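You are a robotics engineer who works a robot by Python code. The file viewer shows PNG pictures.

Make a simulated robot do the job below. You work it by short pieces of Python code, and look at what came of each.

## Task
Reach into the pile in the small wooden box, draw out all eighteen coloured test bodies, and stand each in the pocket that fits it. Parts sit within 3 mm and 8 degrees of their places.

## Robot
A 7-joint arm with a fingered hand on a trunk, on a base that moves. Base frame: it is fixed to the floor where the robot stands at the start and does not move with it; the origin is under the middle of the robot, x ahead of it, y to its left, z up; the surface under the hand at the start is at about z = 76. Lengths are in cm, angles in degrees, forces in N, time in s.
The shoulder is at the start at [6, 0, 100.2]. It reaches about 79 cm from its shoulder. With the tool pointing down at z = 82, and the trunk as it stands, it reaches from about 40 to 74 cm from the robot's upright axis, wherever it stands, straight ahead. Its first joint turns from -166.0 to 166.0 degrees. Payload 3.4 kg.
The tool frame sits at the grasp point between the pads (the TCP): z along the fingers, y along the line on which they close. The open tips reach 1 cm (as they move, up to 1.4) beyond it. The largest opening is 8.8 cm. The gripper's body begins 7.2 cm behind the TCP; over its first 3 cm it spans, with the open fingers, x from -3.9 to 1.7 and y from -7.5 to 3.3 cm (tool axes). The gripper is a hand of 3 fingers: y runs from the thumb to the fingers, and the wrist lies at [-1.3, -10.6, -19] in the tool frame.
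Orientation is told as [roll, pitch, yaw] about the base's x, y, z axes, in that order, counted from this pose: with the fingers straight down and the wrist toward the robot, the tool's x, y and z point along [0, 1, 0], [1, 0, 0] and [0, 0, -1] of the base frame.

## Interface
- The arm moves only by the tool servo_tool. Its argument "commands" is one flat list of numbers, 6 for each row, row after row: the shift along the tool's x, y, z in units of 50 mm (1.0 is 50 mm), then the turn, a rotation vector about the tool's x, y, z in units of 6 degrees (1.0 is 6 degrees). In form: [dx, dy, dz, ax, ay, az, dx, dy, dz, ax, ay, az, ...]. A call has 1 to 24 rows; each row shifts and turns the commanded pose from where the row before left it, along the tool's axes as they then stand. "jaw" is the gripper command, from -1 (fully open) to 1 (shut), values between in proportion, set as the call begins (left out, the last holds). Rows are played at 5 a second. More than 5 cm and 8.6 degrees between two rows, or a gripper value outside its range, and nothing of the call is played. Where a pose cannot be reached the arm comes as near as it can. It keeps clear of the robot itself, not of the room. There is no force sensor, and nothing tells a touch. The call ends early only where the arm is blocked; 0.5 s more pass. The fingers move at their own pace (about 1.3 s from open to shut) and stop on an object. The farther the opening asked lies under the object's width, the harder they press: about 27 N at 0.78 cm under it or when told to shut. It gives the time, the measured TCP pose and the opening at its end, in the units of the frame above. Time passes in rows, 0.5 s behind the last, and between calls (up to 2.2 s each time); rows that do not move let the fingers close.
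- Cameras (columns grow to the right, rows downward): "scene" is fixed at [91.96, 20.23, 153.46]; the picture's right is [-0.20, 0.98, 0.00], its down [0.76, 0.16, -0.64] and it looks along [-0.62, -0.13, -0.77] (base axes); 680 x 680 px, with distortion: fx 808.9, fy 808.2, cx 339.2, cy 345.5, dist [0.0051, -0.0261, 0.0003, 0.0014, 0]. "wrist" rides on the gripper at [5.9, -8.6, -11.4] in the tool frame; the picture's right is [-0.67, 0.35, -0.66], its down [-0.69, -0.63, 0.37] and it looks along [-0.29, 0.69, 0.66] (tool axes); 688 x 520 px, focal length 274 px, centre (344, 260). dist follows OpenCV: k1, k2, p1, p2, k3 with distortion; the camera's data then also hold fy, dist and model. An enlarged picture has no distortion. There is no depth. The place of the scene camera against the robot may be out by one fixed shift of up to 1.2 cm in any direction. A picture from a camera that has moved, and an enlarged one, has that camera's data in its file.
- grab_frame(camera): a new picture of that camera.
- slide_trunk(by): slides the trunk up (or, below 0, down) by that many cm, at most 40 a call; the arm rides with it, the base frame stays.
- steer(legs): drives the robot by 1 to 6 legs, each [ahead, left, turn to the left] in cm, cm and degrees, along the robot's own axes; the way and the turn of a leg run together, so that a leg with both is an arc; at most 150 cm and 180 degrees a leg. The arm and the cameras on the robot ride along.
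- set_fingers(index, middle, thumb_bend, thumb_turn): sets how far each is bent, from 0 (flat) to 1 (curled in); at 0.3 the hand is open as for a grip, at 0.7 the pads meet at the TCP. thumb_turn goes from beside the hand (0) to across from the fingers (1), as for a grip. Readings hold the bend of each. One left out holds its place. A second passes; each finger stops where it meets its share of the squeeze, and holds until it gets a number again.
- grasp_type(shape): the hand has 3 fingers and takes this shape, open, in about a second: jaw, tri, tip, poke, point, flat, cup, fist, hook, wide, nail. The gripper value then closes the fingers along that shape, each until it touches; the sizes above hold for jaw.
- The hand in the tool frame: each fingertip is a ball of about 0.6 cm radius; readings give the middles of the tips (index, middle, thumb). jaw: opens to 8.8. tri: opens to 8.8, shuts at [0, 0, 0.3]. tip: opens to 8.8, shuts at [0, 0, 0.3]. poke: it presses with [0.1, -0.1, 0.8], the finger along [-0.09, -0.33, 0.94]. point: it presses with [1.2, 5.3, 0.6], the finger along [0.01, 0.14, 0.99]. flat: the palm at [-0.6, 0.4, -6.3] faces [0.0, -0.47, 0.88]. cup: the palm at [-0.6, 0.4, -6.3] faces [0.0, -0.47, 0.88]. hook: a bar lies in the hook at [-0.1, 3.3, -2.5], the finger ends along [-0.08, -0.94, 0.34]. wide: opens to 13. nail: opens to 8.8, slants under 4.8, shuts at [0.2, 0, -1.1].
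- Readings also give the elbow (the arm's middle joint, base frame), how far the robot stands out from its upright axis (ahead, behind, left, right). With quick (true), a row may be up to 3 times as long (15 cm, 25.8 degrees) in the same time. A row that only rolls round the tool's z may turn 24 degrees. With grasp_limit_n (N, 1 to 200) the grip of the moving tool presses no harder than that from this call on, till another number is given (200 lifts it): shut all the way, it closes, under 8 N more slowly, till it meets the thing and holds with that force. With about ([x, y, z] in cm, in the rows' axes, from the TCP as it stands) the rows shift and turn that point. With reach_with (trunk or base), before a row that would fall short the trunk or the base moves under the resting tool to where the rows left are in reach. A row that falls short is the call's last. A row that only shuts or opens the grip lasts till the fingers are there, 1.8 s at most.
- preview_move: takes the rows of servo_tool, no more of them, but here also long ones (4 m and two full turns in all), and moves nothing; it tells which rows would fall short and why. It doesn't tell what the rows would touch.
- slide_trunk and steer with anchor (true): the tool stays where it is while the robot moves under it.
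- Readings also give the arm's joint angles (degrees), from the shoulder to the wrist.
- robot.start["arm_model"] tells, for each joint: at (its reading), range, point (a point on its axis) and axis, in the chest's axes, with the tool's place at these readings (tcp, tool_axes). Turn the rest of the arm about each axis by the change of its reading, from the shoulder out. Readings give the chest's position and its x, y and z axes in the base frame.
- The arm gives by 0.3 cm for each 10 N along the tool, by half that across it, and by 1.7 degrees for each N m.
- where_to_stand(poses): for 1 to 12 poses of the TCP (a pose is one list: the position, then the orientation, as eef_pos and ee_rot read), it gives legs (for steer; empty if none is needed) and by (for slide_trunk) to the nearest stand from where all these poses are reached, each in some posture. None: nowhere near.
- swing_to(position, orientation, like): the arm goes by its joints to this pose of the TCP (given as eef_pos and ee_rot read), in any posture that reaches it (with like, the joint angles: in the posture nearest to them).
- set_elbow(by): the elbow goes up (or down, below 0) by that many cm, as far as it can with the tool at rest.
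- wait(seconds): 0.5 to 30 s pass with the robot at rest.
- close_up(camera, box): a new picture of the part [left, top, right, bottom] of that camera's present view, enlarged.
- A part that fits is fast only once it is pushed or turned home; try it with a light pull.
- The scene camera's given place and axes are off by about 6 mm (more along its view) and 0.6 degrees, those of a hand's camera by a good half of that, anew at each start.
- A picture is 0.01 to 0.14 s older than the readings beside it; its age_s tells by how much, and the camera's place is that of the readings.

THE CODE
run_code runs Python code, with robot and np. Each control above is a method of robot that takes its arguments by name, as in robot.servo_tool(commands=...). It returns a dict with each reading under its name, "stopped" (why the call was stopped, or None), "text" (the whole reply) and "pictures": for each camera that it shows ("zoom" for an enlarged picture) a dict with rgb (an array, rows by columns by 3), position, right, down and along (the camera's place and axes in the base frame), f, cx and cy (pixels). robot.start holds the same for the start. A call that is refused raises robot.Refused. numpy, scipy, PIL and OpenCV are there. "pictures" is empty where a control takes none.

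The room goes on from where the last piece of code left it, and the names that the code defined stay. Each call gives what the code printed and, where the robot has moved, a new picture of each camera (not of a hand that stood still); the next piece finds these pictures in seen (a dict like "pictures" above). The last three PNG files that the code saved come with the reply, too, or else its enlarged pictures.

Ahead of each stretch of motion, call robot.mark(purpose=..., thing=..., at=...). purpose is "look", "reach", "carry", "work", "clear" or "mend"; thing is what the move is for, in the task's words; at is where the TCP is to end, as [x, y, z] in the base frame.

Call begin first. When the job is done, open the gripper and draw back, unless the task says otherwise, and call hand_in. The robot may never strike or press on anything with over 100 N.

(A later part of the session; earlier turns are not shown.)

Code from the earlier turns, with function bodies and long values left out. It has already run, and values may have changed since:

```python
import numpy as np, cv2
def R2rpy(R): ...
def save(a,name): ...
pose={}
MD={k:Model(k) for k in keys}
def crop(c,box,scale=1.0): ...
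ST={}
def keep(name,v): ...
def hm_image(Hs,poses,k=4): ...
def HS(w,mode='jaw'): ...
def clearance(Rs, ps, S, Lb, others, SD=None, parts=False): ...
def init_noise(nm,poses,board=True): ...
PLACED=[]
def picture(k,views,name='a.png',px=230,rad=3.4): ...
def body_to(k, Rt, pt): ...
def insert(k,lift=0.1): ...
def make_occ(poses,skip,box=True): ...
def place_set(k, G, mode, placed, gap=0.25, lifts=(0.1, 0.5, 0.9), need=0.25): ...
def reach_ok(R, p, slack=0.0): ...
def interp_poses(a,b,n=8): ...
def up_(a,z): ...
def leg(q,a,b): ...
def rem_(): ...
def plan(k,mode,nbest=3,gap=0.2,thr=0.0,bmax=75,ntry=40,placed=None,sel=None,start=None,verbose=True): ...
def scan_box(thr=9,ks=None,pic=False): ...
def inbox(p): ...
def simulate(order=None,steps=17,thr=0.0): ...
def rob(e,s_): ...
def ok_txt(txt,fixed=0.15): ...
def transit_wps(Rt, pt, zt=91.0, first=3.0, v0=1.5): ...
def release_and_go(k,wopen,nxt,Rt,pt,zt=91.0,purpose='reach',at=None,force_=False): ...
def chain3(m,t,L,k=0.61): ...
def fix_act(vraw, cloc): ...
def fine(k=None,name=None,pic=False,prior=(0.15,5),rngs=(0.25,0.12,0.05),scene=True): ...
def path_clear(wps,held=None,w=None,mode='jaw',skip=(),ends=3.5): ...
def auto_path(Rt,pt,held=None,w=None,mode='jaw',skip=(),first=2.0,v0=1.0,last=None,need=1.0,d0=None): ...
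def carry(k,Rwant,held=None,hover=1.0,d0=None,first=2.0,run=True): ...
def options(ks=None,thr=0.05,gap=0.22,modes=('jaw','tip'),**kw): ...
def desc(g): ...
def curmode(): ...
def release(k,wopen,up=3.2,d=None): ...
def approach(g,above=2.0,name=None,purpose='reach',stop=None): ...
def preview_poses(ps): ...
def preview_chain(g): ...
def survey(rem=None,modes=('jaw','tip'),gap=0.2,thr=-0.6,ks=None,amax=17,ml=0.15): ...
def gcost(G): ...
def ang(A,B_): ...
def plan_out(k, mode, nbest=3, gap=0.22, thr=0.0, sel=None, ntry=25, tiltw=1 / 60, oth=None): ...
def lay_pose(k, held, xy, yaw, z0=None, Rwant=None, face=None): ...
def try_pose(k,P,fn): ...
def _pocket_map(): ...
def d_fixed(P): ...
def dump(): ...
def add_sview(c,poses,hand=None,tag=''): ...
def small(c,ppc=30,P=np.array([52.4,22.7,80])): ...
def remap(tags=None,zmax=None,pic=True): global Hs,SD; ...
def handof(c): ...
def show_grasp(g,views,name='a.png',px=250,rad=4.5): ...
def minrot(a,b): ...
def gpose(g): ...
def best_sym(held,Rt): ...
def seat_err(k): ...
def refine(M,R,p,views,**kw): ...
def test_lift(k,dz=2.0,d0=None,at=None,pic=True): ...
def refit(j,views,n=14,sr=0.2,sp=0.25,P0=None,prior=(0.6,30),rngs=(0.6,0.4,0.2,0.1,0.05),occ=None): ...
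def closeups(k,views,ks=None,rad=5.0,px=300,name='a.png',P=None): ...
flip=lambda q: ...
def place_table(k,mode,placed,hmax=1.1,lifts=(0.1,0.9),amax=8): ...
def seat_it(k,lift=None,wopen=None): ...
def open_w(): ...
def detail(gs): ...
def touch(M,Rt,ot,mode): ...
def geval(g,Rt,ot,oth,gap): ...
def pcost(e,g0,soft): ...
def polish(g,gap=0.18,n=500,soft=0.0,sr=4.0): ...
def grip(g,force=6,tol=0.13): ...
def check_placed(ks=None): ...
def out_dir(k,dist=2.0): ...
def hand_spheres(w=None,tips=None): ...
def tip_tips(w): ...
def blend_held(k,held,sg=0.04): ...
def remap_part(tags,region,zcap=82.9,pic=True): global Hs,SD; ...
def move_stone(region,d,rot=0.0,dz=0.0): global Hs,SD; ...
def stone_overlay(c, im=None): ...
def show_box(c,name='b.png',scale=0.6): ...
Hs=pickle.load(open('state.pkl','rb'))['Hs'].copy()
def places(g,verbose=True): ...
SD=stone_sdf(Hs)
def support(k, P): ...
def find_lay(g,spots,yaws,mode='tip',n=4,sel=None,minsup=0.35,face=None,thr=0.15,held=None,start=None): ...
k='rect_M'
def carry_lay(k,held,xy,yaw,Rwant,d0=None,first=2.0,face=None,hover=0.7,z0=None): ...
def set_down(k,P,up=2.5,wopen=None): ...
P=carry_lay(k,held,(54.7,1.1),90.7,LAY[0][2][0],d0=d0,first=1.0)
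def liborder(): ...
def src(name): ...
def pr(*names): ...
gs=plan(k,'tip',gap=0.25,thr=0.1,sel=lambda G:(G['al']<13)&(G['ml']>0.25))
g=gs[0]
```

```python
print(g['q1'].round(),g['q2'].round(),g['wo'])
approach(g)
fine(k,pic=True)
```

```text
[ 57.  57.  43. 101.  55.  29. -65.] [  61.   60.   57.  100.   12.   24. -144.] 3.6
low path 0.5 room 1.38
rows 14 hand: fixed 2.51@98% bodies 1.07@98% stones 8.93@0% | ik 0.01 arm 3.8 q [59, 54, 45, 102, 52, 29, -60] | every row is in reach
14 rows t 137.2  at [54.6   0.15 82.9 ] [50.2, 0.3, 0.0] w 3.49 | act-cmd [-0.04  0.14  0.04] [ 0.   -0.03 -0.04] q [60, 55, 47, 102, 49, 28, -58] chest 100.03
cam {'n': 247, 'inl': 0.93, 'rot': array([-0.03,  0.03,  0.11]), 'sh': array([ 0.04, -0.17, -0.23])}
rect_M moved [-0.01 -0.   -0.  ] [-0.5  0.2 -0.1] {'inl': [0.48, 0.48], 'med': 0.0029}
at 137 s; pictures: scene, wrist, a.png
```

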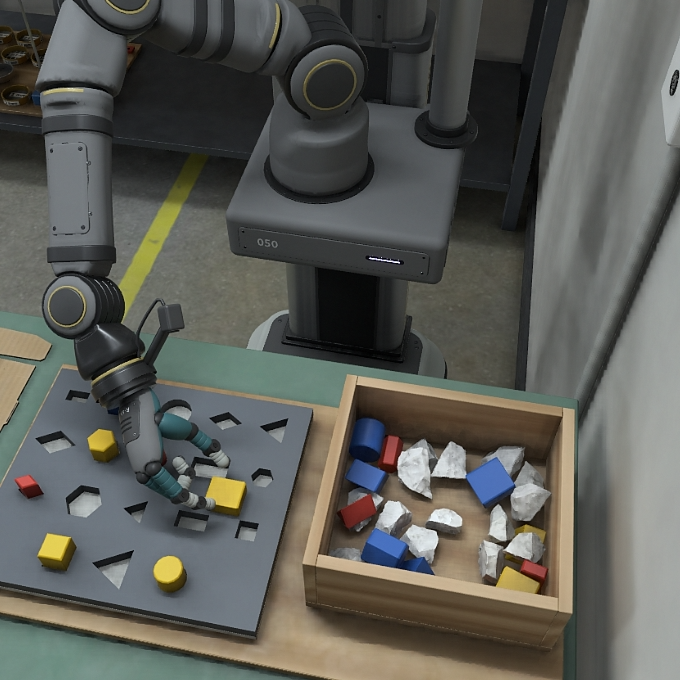

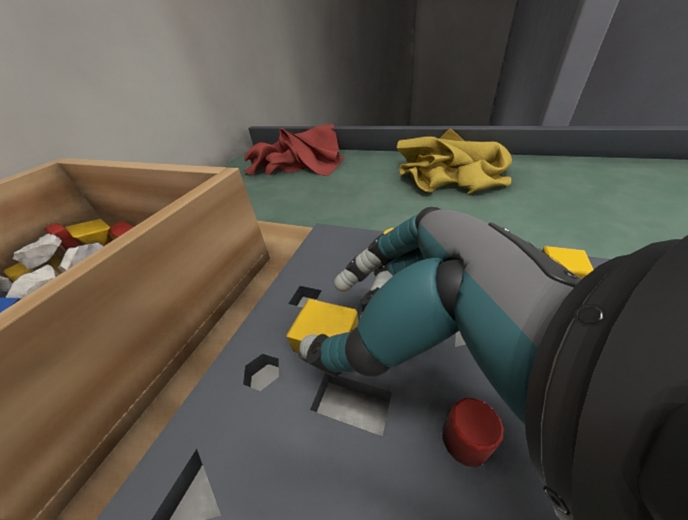

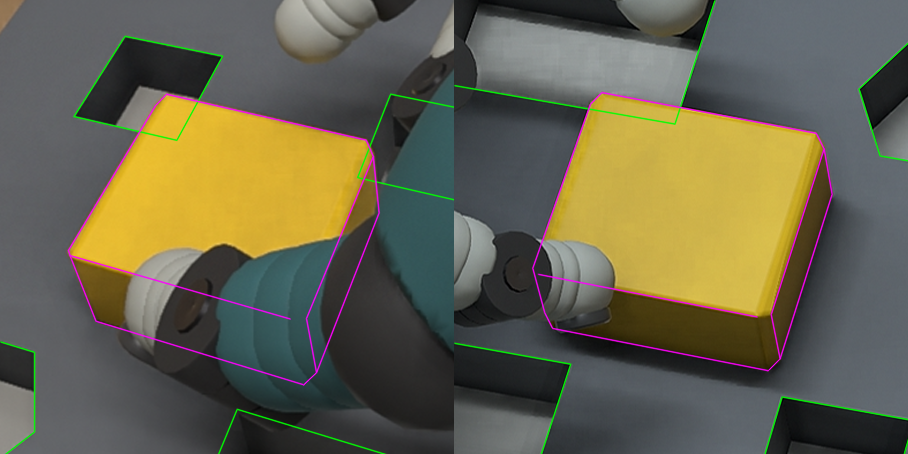

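```python
grip(g,force=8)
fine(k,prior=(0.3,12))
held=carry(k,g['Rp'])
```

```text
room [0.5  1.69 9.  ]
3 rows t 138.3  at [54.71  0.33 80.61] [49.8, 0.3, 0.0] w 3.49 | act-cmd [ 0.02  0.16 -0.17] [-0.05 -0.01  0.3 ] q [59, 59, 46, 101, 49, 26, -61] chest 100.03
cam {'n': 159, 'inl': 0.9, 'rot': array([ 0.1 ,  0.06, -0.13]), 'sh': array([-0.02, -0.13, -0.12])}
rect_M moved [-0.01  0.   -0.01] [ 0.3 -0.3  0. ] {'inl': [0.71, 0.61], 'med': 0.0026}
reached (tool axes) [-0.01  0.01  0.11]
1 rows t 139.6  at [54.71  0.33 80.59] [49.8, 0.3, 0.0] w 2.67 | act-cmd [ 0.02  0.17 -0.18] [-0.08 -0.    0.28] q [59, 59, 46, 101, 49, 26, -61] chest 100.03
planned 3.07 [[0.01, 1.7, 0.33], [-0.69, -0.36, -4.52], [-0.01, -2.02, 0.26]]
cam {'n': 165, 'inl': 0.93, 'rot': array([ 0.08,  0.06, -0.14]), 'sh': array([-0.01, -0.13, -0.14])}
rect_M moved [-0.15 -0.04  0.02] [-0.4 -0.2 -1.4] {'inl': [0.63, 0.59], 'med': 0.0021}
low path 0.5 room 1.00
rows 19 hand: fixed 0.35@0% bodies 1.47@2% stones 9.00@0% | body (after 4 cm): [1.03 3.5  9.  ] | ik 0.02 arm 4.1 q [63, 57, 61, 101, 2, 25, -133] | every row is in reach
19 rows t 144.0  at [57.42 -1.51 83.13] [-39.9, 1.1, 89.9] w 2.65 | act-cmd [ 0.09  0.1  -0.1 ] [ 0.32  0.11 -0.09] q [63, 58, 61, 101, 3, 24, -133] chest 100.03
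[[0.02, 1.81, 0.3], [-0.67, -0.21, -4.87], [-0.09, -2.02, 0.24]]
cam {'n': 188, 'inl': 0.95, 'rot': array([ 0.02, -0.07, -0.05]), 'sh': array([-0.08,  0.07, -0.03])} body {'inl': [0.71, 0.68], 'med': 0.0033}
off seat [array([0.06, 0.15, 2.6 ]), array([-0.67,  0.04,  0.3 ])]
at 144 s; pictures: scene, wrist, a.png
```

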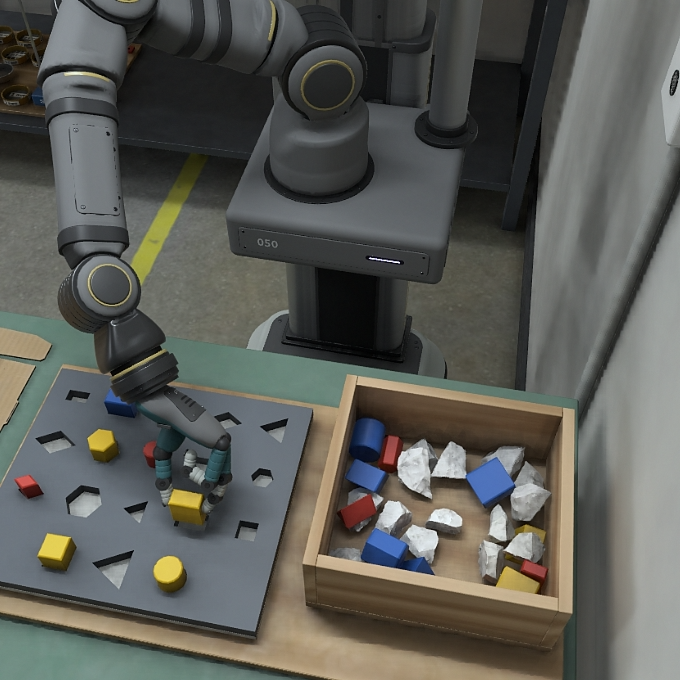

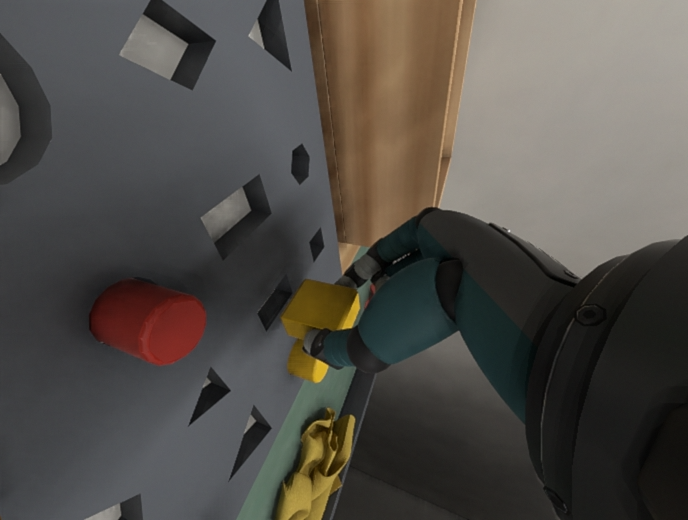

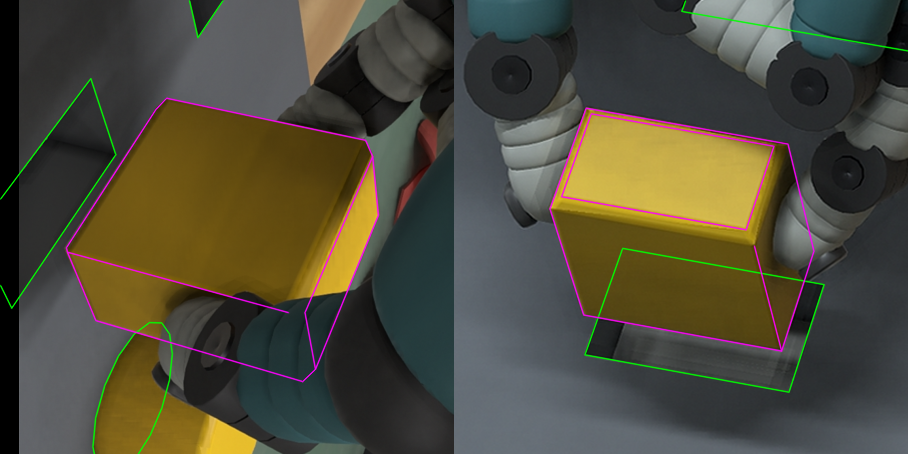

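```python
seat_it(k)
c=scan_box()
```

```text
lift 0.1 room 0.48
error before [0.06 0.15 2.6 ] [-0.7  0.   0.3]
5 rows t 145.6  at [57.34 -1.73 80.64] [-39.9, 1.1, 89.9] w 2.64 | act-cmd [ 0.08  0.03 -0.1 ] [-0.37  0.13  0.19] q [62, 62, 60, 100, 2, 23, -135] chest 100.03
cam {'n': 193, 'inl': 0.93, 'rot': array([ 0.06, -0.02, -0.03]), 'sh': array([-0.08,  0.11, -0.06])} body {'inl': [0.26, 0.45], 'med': 0.0063}
left [-0.02 -0.04  0.08] [-1.   1.1 -0.6]
IN 7
moved: [('tri_L', 0.03), ('sq_S', 'hidden?')]
at 146 s; pictures: scene, wrist
```

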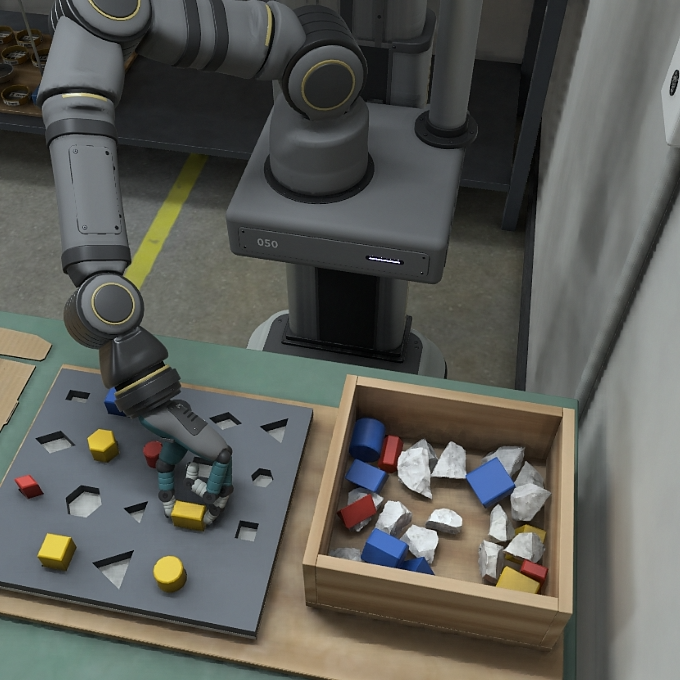

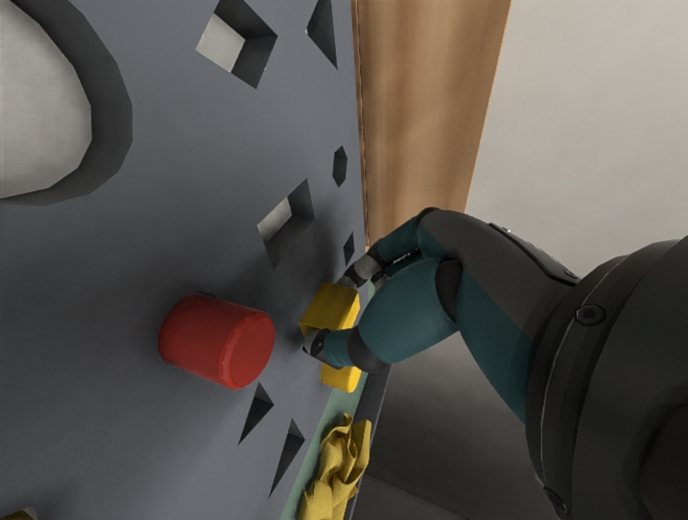

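```python
pr('scan_box','show_box','hm_image','move_stone','stone_sdf','d_stones')
c=ST['boxview']; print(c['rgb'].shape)
save(crop(c,(0,0,*c['rgb'].shape[1::-1]),0.8)['rgb'],'a.png')
res=survey()
```

```text
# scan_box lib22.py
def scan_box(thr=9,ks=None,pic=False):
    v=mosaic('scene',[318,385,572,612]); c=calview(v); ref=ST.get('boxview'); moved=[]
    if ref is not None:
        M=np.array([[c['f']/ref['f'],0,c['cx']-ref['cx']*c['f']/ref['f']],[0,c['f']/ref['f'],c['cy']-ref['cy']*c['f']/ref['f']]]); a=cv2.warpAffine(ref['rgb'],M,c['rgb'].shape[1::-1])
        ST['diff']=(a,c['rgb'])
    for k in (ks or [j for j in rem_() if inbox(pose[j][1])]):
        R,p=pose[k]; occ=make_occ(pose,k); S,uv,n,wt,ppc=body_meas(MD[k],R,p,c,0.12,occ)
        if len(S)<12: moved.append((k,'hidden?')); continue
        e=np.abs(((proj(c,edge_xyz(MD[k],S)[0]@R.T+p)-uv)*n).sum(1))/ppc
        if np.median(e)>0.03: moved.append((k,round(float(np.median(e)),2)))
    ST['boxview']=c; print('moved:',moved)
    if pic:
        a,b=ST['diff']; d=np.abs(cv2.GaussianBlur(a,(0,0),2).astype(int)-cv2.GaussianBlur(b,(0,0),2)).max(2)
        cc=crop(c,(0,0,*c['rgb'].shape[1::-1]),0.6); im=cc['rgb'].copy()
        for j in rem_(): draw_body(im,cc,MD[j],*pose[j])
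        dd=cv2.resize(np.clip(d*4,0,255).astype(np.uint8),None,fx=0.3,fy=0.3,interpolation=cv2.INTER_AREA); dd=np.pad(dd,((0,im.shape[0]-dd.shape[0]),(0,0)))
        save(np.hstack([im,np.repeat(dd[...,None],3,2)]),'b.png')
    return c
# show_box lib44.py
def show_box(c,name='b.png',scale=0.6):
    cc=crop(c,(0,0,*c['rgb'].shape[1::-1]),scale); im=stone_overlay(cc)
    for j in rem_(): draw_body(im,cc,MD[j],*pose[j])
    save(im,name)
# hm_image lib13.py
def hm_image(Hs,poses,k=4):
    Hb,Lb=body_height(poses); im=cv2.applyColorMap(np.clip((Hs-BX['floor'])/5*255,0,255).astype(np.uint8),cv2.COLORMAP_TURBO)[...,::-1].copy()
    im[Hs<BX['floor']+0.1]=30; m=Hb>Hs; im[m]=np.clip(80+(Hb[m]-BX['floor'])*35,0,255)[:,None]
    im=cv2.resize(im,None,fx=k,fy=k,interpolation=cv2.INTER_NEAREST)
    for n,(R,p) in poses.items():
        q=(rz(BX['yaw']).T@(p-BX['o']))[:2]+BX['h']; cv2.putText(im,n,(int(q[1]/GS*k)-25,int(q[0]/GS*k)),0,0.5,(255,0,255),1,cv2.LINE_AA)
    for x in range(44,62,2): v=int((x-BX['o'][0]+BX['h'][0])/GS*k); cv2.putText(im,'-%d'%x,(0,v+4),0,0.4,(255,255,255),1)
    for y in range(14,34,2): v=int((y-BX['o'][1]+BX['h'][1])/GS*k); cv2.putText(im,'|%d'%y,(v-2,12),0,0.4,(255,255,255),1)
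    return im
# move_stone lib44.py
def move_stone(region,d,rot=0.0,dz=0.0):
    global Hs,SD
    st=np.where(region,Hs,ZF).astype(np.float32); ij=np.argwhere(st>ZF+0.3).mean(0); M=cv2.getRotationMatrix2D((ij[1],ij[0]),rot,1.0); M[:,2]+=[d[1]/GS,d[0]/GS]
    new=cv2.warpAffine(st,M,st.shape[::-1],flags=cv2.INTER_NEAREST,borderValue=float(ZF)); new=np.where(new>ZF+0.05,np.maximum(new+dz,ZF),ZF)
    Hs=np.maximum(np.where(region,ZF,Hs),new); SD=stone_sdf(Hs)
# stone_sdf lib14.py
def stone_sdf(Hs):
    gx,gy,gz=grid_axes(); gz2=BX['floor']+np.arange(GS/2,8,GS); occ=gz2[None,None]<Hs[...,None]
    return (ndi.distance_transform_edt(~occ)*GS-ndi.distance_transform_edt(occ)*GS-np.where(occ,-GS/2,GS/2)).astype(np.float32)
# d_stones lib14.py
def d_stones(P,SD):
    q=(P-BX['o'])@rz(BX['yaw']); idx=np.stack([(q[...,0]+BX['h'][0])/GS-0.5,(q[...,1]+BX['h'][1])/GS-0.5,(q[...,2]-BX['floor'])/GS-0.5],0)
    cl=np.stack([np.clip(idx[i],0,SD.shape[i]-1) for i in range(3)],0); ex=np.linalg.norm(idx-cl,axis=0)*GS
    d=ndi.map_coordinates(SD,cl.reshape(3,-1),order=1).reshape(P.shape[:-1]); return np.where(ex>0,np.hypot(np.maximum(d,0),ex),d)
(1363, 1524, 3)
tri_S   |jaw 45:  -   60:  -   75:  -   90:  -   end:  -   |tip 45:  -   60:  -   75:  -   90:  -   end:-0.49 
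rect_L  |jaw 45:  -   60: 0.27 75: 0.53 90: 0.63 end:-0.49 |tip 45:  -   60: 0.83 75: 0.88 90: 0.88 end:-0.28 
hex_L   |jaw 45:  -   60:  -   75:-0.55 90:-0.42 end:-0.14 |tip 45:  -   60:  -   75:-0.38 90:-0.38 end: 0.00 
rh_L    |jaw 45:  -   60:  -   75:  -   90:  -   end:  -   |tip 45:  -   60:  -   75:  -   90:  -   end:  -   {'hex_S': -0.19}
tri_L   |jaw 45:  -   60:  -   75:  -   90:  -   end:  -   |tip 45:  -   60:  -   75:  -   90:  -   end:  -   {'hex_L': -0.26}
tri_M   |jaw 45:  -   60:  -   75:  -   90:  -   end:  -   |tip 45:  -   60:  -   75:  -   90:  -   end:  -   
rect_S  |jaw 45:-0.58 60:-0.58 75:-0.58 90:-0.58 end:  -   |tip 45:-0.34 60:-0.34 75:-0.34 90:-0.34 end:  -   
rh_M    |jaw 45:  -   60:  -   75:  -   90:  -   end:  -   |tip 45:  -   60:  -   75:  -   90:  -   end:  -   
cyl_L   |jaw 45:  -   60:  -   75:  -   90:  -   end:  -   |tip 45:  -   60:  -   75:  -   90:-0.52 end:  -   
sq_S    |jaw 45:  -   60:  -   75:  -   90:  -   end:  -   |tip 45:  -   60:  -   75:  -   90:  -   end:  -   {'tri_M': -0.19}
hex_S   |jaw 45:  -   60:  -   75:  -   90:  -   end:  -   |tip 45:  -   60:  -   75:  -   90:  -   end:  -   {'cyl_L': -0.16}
at 146 s; pictures: a.png
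```

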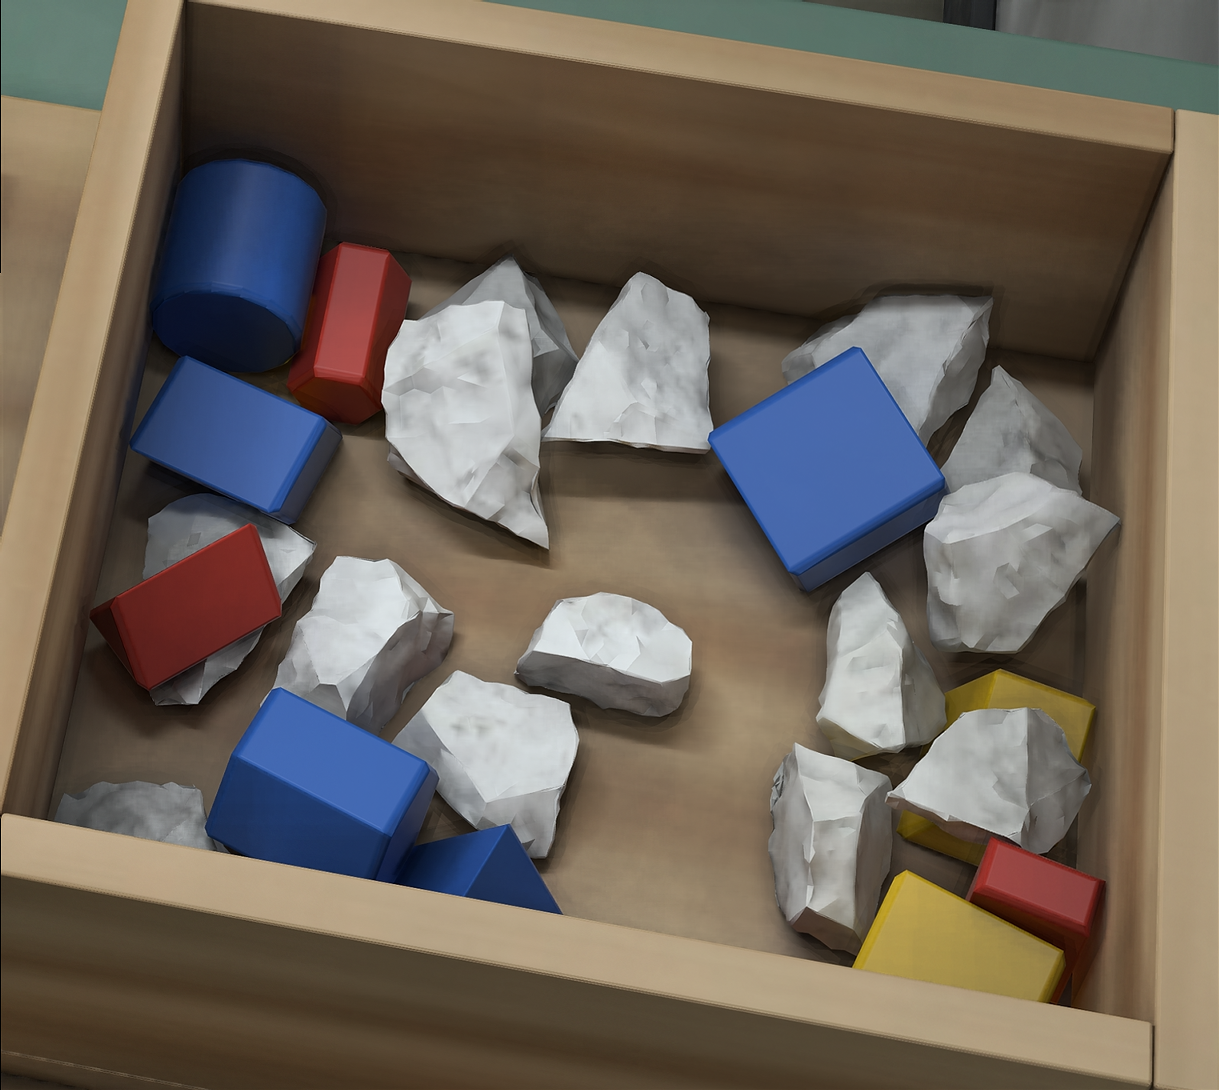

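```python
show_box(ST['boxview'],'b.png',0.7)
save(hm_image(Hs,{j:pose[j] for j in rem_()}),'c.png')
for j in rem_(): print(j,pose[j][1].round(2),'axis',pose[j][0][:,2].round(2), 'w',np.ptp(MD[j].V[:,:2],axis=0).round(2) if hasattr(MD[j],'V') else '')
gs=plan('rect_L','tip',gap=0.25,thr=0.1,nbest=6,sel=lambda G:(G['al']<13)&(G['ml']>0.25))
gj=plan('rect_L','jaw',gap=0.25,thr=0.1,nbest=4,sel=lambda G:(G['al']<13)&(G['ml']>0.25))
for g_ in gs+gj: print(g_['q1'].round(),g_['q2'].round())
```

```text
tri_S [53.57 14.47 80.49] axis [ 0.69 -0.72  0.01] w [2.32 2.01]
rect_L [47.62 27.5  80.2 ] axis [-0.78 -0.61  0.13] w [2.1  3.84]
hex_L [57.36 18.05 80.03] axis [ 0.3   0.95 -0.  ] w [3.29 3.79]
rh_L [49.08 14.79 79.49] axis [0.29 0.96 0.  ] w [2.79 4.47]
tri_L [59.33 21.12 79.37] axis [-0.94  0.35  0.02] w [3.86 3.34]
tri_M [58.76 30.76 80.05] axis [-0.32 -0.95 -0.  ] w [3.09 2.68]
rect_S [57.03 32.15 80.09] axis [ 0. -0.  1.] w [1.25 2.3 ]
rh_M [53.42 31.5  79.23] axis [ 0.98 -0.19 -0.01] w [2.23 3.57]
cyl_L [45.02 14.03 80.03] axis [ 1.   -0.01  0.02] w [3.49 3.49]
sq_S [60.37 28.19 79.22] axis [-0.23 -0.97  0.  ] w [1.84 1.84]
hex_S [45.84 16.72 79.35] axis [ 1.   -0.01  0.  ] w [1.97 2.27]
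rect_L tip cost 0.89 cl 0.42 al 1 mg 1.25/0.74 beta -60 h 1.40 w 3.84 lift 0.1 pick [ 22  22 -55] place [-60   0  91] turn 162 168 lim 26 7
rect_L tip cost 1.55 cl 0.42 al 11 mg 0.90/0.41 beta 75 h 1.05 w 3.88 lift 0.1 pick [ -7 -14 126] place [ 75   0 -82] turn 53 168 lim 41 6
rect_L tip cost 2.00 cl 0.42 al 1 mg 0.90/0.74 beta -75 h 1.05 w 3.84 lift 0.9 pick [  7  22 -55] place [-75   0  91] turn 157 168 lim 29 2
rect_L jaw cost 2.54 cl 0.24 al 10 mg 0.68/0.46 beta 75 h 1.40 w 3.90 lift 0.9 pick [ -7 -14 126] place [ 75   0 -82] turn 53 168 lim 41 7
rect_L jaw cost 3.59 cl 0.15 al 10 mg 0.51/0.31 beta -65 h 1.40 w 3.91 lift 0.9 pick [ 17  14 -54] place [-65   0  98] turn 156 168 lim 25 4
[-15.  36.  28. 103. 124. -40. -35.] [ 30.  37.   6. 124. -76. -57. -52.]
[  13.   70.   52.   68.    3.   66. -112.] [   7.   51.   18.  131. -144.   86. -110.]
[-81.  63. -68.  89.  50.  58.  66.] [ -32.   71.  -54.  125.  -31. -109.  -41.]
[  12.   70.   52.   67.    2.   67. -111.] [   7.   51.   18.  131. -144.   86. -110.]
[ -6.  45.  45.  98. 108. -58. -33.] [ 46.  44.  21. 119. -91. -54. -55.]
at 146 s; pictures: b.png, c.png
```

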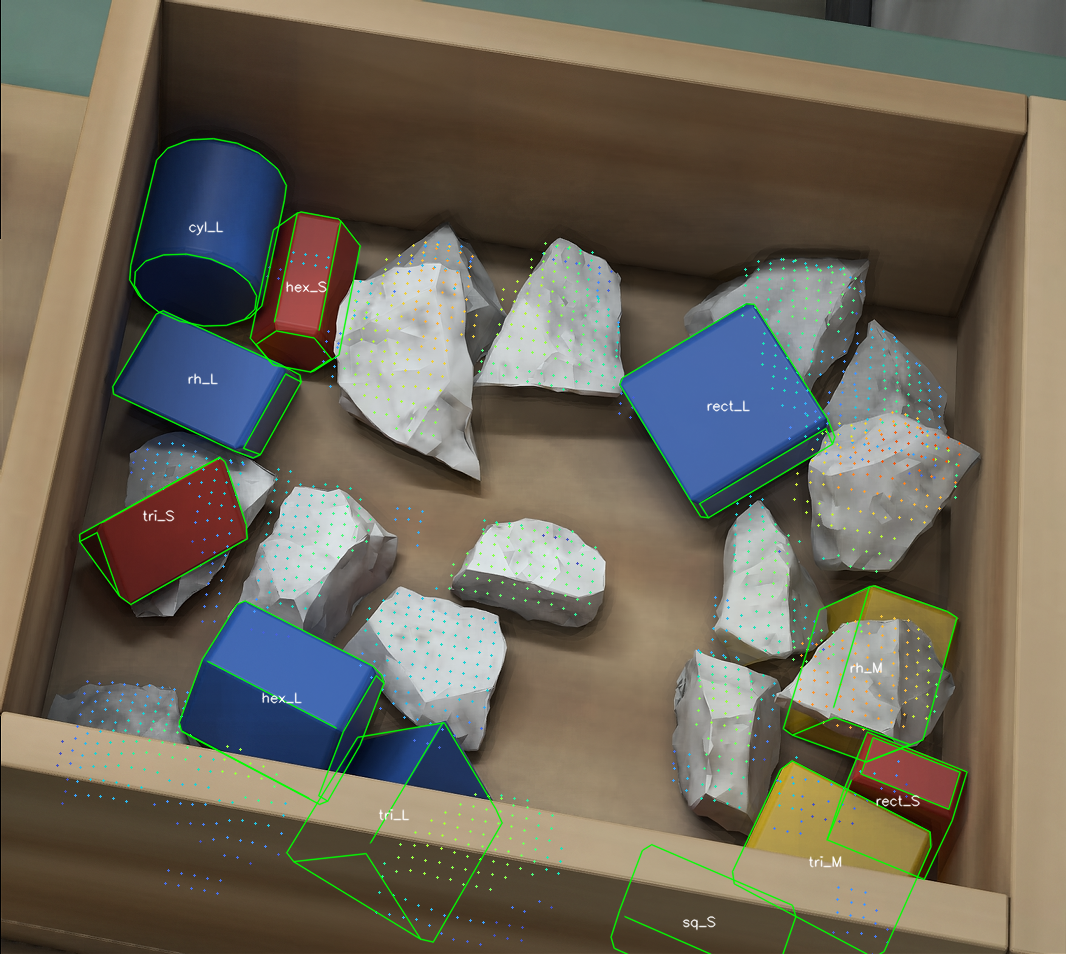

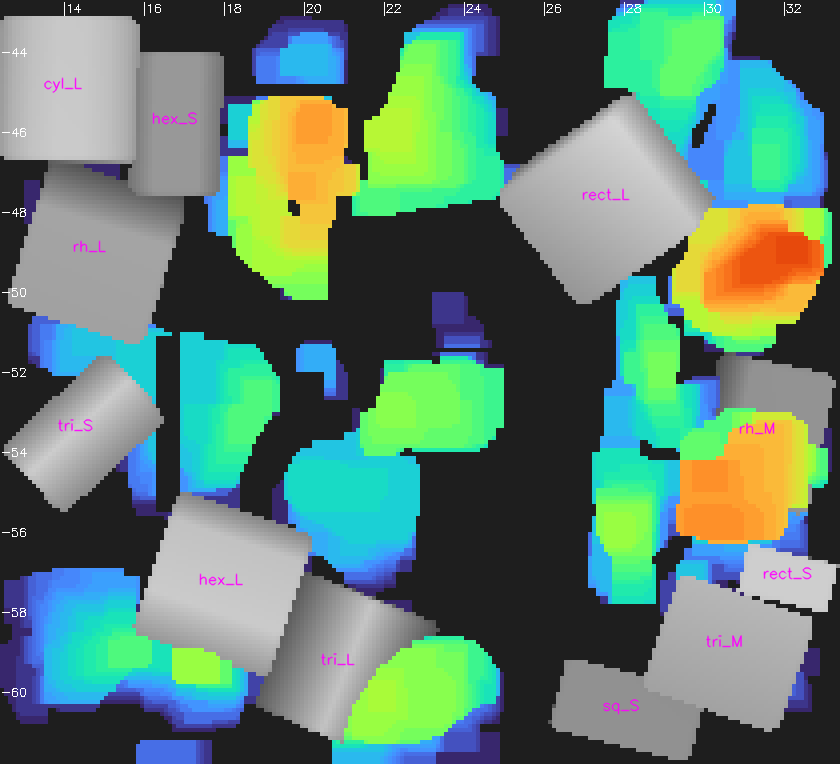

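```python
pr('preview_poses','leg','track','auto_path')
for g_ in gs[:2]: preview_chain(g_)
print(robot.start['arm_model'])
```

```text
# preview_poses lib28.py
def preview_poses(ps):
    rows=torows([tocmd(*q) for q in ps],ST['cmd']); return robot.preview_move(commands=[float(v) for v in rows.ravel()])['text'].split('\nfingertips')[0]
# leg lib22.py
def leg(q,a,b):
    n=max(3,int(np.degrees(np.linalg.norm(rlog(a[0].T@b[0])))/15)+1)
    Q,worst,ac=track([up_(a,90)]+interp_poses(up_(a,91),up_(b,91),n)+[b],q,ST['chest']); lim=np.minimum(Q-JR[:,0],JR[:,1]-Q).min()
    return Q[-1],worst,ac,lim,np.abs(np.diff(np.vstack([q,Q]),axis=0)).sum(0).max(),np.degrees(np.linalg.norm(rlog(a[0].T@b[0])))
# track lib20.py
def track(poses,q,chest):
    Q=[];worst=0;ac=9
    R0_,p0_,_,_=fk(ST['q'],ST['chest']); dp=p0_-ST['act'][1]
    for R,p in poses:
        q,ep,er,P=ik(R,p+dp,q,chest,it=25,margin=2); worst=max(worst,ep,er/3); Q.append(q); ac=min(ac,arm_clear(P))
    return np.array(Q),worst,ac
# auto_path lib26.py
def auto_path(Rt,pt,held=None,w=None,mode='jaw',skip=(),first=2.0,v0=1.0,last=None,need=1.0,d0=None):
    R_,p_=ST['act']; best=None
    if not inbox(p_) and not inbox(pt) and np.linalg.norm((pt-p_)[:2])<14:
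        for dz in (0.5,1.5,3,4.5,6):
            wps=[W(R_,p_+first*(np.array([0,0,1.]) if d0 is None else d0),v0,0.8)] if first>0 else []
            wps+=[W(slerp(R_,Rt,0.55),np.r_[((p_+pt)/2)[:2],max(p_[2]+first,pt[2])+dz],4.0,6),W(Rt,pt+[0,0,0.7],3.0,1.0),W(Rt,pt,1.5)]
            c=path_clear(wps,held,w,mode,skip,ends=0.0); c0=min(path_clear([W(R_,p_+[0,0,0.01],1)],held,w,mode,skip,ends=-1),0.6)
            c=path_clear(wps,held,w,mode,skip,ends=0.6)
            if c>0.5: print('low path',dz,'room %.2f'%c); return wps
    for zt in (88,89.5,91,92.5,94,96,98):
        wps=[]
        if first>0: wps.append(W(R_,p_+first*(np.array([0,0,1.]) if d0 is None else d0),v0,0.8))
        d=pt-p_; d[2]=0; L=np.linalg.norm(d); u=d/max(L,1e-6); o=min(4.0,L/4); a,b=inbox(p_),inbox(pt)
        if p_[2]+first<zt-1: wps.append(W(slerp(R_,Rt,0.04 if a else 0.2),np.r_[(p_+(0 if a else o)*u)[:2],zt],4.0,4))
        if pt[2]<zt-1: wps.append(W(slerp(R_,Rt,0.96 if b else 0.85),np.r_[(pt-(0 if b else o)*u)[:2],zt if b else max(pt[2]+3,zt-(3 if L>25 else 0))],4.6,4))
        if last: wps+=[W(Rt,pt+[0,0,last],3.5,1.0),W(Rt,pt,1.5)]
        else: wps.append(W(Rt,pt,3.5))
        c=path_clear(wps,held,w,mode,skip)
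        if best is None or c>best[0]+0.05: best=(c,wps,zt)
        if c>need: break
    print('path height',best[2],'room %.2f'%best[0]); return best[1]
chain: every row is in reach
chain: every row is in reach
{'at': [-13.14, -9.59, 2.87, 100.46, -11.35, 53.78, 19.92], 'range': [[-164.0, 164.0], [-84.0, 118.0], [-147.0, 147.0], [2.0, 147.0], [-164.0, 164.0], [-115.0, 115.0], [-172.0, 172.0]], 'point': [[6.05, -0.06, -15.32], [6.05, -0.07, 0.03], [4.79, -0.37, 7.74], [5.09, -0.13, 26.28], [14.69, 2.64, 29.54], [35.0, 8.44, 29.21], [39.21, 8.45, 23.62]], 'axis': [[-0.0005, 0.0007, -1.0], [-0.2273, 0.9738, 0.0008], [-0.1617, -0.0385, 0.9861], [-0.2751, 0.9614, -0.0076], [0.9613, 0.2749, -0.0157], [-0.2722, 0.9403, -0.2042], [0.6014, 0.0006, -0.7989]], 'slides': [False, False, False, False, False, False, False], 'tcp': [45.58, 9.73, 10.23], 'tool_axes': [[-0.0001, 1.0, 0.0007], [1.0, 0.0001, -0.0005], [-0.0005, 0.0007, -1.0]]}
at 146 s; pictures: scene, wrist
```

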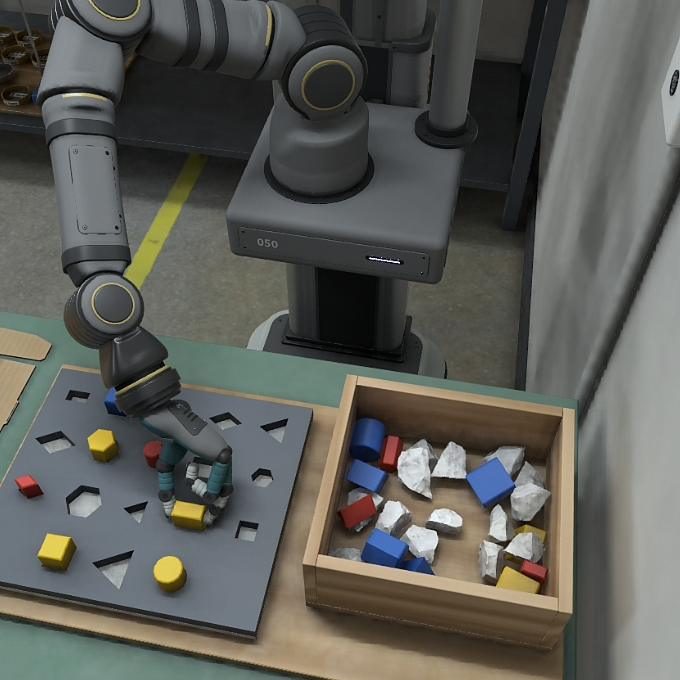

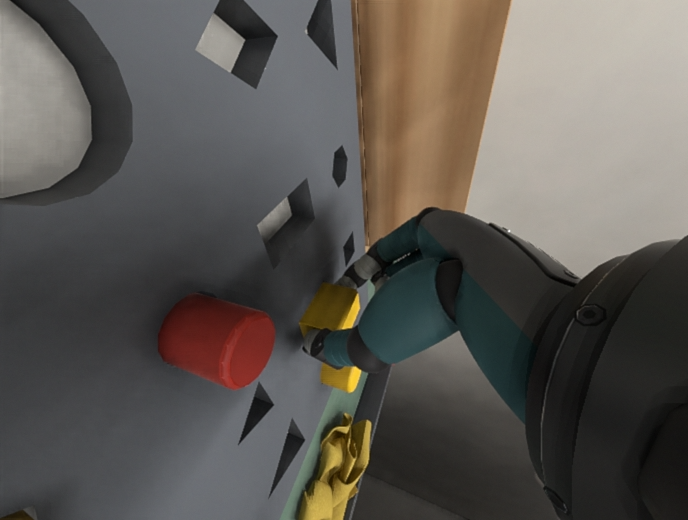

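```python
pr('geval','pcost','place_set','insert','measure_held')
g=gs[1]; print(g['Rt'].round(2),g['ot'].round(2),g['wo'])
placed={j:pose[j] for j in PLACED}
for g_ in gs[:2]:
    for l in (0.1,0.5):
        print(clearance(g_['Rp'][None],(g_['pp']+[0,0,l])[None],*HS(round(g_['w']+0.6,1),'tip'),placed,None,parts=True).round(2),end=' ')
    print(clearance(g_['R'][None],g_['p'][None],*HS(g_['wo'],'tip'),{j:pose[j] for j in pose if j!='rect_L'},SD,parts=True).round(2))
```

```text
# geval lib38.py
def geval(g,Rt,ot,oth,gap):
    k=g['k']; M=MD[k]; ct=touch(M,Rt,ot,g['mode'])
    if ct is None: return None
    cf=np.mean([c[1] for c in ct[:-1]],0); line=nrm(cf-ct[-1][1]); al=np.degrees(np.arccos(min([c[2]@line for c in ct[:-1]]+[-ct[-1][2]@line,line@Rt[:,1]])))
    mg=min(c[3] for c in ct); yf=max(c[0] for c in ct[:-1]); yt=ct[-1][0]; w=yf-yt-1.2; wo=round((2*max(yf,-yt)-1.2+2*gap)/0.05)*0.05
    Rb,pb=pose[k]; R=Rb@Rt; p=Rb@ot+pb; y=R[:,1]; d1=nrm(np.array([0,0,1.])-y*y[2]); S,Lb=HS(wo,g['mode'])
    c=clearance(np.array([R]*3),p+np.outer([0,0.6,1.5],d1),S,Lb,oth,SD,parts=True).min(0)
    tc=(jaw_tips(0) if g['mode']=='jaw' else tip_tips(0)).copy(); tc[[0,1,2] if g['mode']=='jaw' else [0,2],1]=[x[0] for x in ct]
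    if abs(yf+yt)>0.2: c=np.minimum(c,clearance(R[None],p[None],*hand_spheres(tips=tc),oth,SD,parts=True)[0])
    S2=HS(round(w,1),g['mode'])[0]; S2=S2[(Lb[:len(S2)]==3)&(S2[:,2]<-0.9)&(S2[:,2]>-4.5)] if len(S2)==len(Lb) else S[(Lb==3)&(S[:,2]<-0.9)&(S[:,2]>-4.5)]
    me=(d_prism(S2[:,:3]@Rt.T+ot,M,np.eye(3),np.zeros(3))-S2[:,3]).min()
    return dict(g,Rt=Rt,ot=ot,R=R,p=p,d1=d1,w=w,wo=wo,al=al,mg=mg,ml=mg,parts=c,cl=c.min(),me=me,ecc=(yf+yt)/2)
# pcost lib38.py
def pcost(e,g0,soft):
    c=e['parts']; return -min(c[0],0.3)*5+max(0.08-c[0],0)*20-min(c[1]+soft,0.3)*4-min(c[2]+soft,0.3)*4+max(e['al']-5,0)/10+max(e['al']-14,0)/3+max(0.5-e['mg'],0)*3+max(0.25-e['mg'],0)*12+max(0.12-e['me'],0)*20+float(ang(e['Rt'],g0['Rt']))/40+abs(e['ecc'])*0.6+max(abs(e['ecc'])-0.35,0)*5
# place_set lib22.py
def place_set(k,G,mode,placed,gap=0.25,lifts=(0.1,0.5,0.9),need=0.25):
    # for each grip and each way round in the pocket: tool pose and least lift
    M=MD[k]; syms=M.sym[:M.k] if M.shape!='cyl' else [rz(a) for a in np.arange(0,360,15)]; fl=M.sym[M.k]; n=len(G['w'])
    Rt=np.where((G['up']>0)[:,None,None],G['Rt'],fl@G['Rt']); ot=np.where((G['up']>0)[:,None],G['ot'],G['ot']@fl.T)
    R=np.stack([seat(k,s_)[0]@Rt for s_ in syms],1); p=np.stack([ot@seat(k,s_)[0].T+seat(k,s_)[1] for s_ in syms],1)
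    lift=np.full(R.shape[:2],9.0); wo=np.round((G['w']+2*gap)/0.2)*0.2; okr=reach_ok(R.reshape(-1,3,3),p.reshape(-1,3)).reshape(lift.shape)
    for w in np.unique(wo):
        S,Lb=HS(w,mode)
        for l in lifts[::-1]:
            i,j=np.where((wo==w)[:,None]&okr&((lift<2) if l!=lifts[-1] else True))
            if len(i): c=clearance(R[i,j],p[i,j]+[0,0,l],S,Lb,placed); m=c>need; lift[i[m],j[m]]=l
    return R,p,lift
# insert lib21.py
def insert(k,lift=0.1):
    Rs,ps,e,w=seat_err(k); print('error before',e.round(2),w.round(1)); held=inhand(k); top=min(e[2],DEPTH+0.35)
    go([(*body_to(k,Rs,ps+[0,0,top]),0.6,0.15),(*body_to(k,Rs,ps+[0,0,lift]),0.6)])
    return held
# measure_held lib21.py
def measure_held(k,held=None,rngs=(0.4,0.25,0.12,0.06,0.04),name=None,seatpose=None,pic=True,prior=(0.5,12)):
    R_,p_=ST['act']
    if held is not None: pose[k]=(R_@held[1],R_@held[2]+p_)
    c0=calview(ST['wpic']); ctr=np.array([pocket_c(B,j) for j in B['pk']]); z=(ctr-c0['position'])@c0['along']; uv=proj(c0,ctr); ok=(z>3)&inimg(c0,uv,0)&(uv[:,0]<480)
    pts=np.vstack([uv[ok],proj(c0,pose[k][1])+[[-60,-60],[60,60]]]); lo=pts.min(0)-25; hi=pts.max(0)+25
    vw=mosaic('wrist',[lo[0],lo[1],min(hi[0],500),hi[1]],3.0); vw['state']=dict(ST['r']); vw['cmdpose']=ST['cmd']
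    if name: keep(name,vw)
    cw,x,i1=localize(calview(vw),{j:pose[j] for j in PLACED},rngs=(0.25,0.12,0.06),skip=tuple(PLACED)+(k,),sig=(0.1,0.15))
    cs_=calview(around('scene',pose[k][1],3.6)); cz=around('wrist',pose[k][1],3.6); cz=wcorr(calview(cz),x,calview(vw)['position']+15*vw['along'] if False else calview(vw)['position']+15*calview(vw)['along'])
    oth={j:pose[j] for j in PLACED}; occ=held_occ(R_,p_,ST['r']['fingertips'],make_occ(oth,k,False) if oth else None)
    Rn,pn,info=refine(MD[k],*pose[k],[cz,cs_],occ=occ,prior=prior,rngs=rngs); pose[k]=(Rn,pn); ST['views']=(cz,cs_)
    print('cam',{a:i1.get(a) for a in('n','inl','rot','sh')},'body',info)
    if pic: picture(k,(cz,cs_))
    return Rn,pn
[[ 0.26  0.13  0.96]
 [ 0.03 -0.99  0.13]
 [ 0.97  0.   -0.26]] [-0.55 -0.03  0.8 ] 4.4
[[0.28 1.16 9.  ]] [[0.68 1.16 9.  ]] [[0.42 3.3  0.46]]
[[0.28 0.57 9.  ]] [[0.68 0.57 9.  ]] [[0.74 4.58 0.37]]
at 146 s; pictures: none, as the robot has not moved
```

```python
g2=polish(g,gap=0.25,sr=2.0); pl=places(g2)
g=pl[0] if pl and pl[0]['lift']<=0.5 else gs[1]
print(R2rpy(g['R']).round(),R2rpy(g['Rp']).round(),g['al'])
release('rect_M',3.7,up=3.5)
k='rect_L'
approach(g)
fine(k,pic=True)
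```

```text
polished: room [0.31 4.21 0.62] al 5 mg 0.53 w 3.85 open 4.35 ecc 0.00 turned 7 [ -2. -19. 126.]
[ -7. -14. 126.] [ 75.   0. -82.] 10.694007509567875
rows 3 hand: fixed 0.46@0% bodies 1.98@0% stones 9.00@0% | ik 0.01 arm 4.2 q [64, 56, 62, 101, 4, 25, -133]
5 rows t 148.0  at [57.39 -1.72 84.15] [-39.8, 0.6, 89.9] w 3.61 | act-cmd [ 0.13  0.04 -0.09] [0.1  0.17 0.17] q [64, 57, 62, 101, 3, 26, -132] chest 100.03
path height 89.5 room 1.64
rows 11 hand: fixed 1.53@99% bodies 0.77@99% stones 1.65@99% | ik 0.01 arm 3.8 q [14, 68, 54, 69, 2, 68, -110] | every row is in reach
11 rows t 151.4  at [47.48 26.48 82.69] [-7.1, -14.4, 126.2] w 4.31 | act-cmd [ 0.14  0.01 -0.15] [0.09 0.28 0.11] q [14, 69, 55, 68, 1, 68, -109] chest 100.25
cam {'n': 248, 'inl': 0.95, 'rot': array([ 0.04,  0.08, -0.09]), 'sh': array([ 0.05,  0.06, -0.  ])}
rect_L moved [ 0.02 -0.01  0.01] [ 0.2 -0.7 -0. ] {'inl': [0.46, 0.63], 'med': 0.0032}
at 151 s; pictures: scene, wrist, a.png
```

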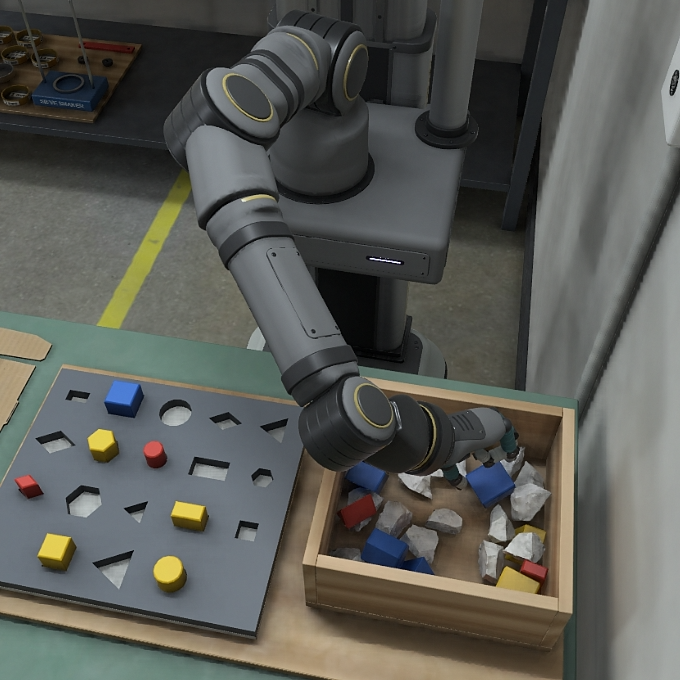

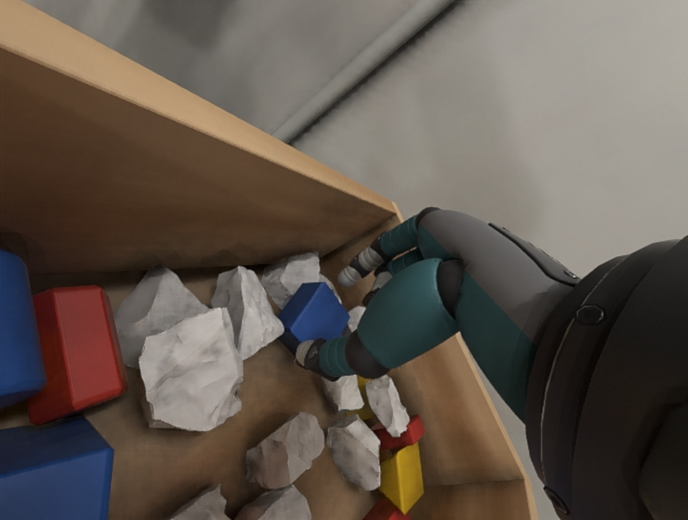

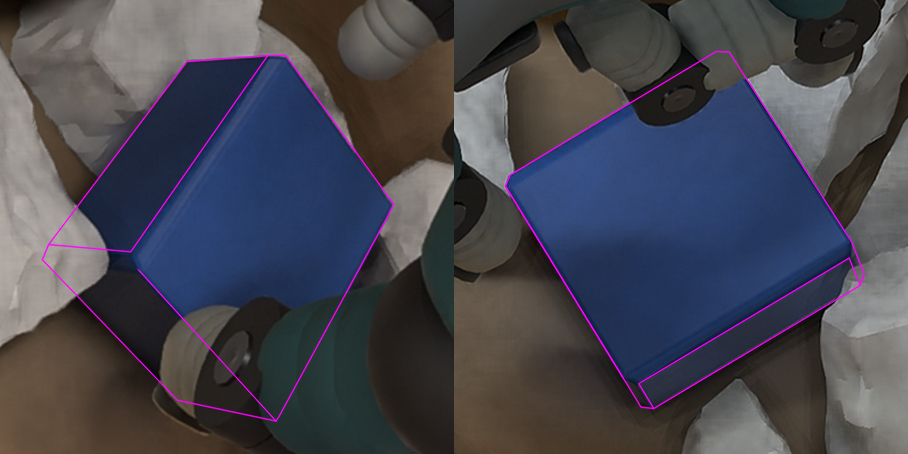

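```python
keep('w15',dict(ST['wview'])) if False else None
VIEWS_BOX=globals().get('VIEWS_BOX',[]); VIEWS_BOX.append((ST['wview'],dict(pose),ST['act'],ST['r']['fingertips']))
grip(g,force=10)
held=test_lift(k,2.0)
```

```text
room [0.71 4.27 0.37]
3 rows t 152.5  at [47.16 26.7  80.88] [-8.0, -14.0, 126.4] w 4.31 | act-cmd [ 0.17 -0.13 -0.09] [ 0.08  0.22 -0.07] q [14, 70, 55, 70, 0, 66, -111] chest 100.25
cam {'n': 155, 'inl': 0.93, 'rot': array([-0.13,  0.05,  0.11]), 'sh': array([0.05, 0.19, 0.05])}
rect_L moved [-0. -0.  0.] [-0.2  0.2  0.1] {'inl': [0.33, 0.6], 'med': 0.003}
reached (tool axes) [-0.03  0.01 -0.1 ]
1 rows t 153.8  at [47.16 26.71 80.88] [-8.0, -14.0, 126.4] w 3.29 | act-cmd [ 0.17 -0.13 -0.09] [ 0.1   0.2  -0.08] q [14, 70, 55, 70, 0, 66, -111] chest 100.25
planned 3.88 [[-0.14, 2.29, 0.29], [-0.68, -0.33, -4.62], [-0.03, -2.31, 0.32]]
cam {'n': 157, 'inl': 0.93, 'rot': array([-0.12,  0.07,  0.11]), 'sh': array([0.04, 0.2 , 0.03])}
rect_L moved [ 0.02 -0.01  0.03] [-0.5 -1.2 -0.6] {'inl': [0.35, 0.49], 'med': 0.0036}
3 rows t 154.9  at [47.04 26.93 82.93] [-8.0, -14.0, 126.4] w 3.22 | act-cmd [ 0.06  0.1  -0.04] [ 0.09  0.03 -0.11] q [15, 68, 56, 71, 1, 66, -109] chest 100.25
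[[-0.14, 2.29, 0.29], [-0.72, -0.16, -4.96], [-0.03, -2.31, 0.32]]
cam {'n': 221, 'inl': 0.93, 'rot': array([-0.13,  0.13,  0.06]), 'sh': array([ 0.04, -0.01,  0.01])}
rect_L moved [ 0.03 -0.02 -0.03] [-1.4  1.6  0.1] {'inl': [0.38, 0.35], 'med': 0.0061}
slip [ 0.   -0.01  0.03] [0.2 1.8 0.4]
at 155 s; pictures: scene, wrist, a.png
```

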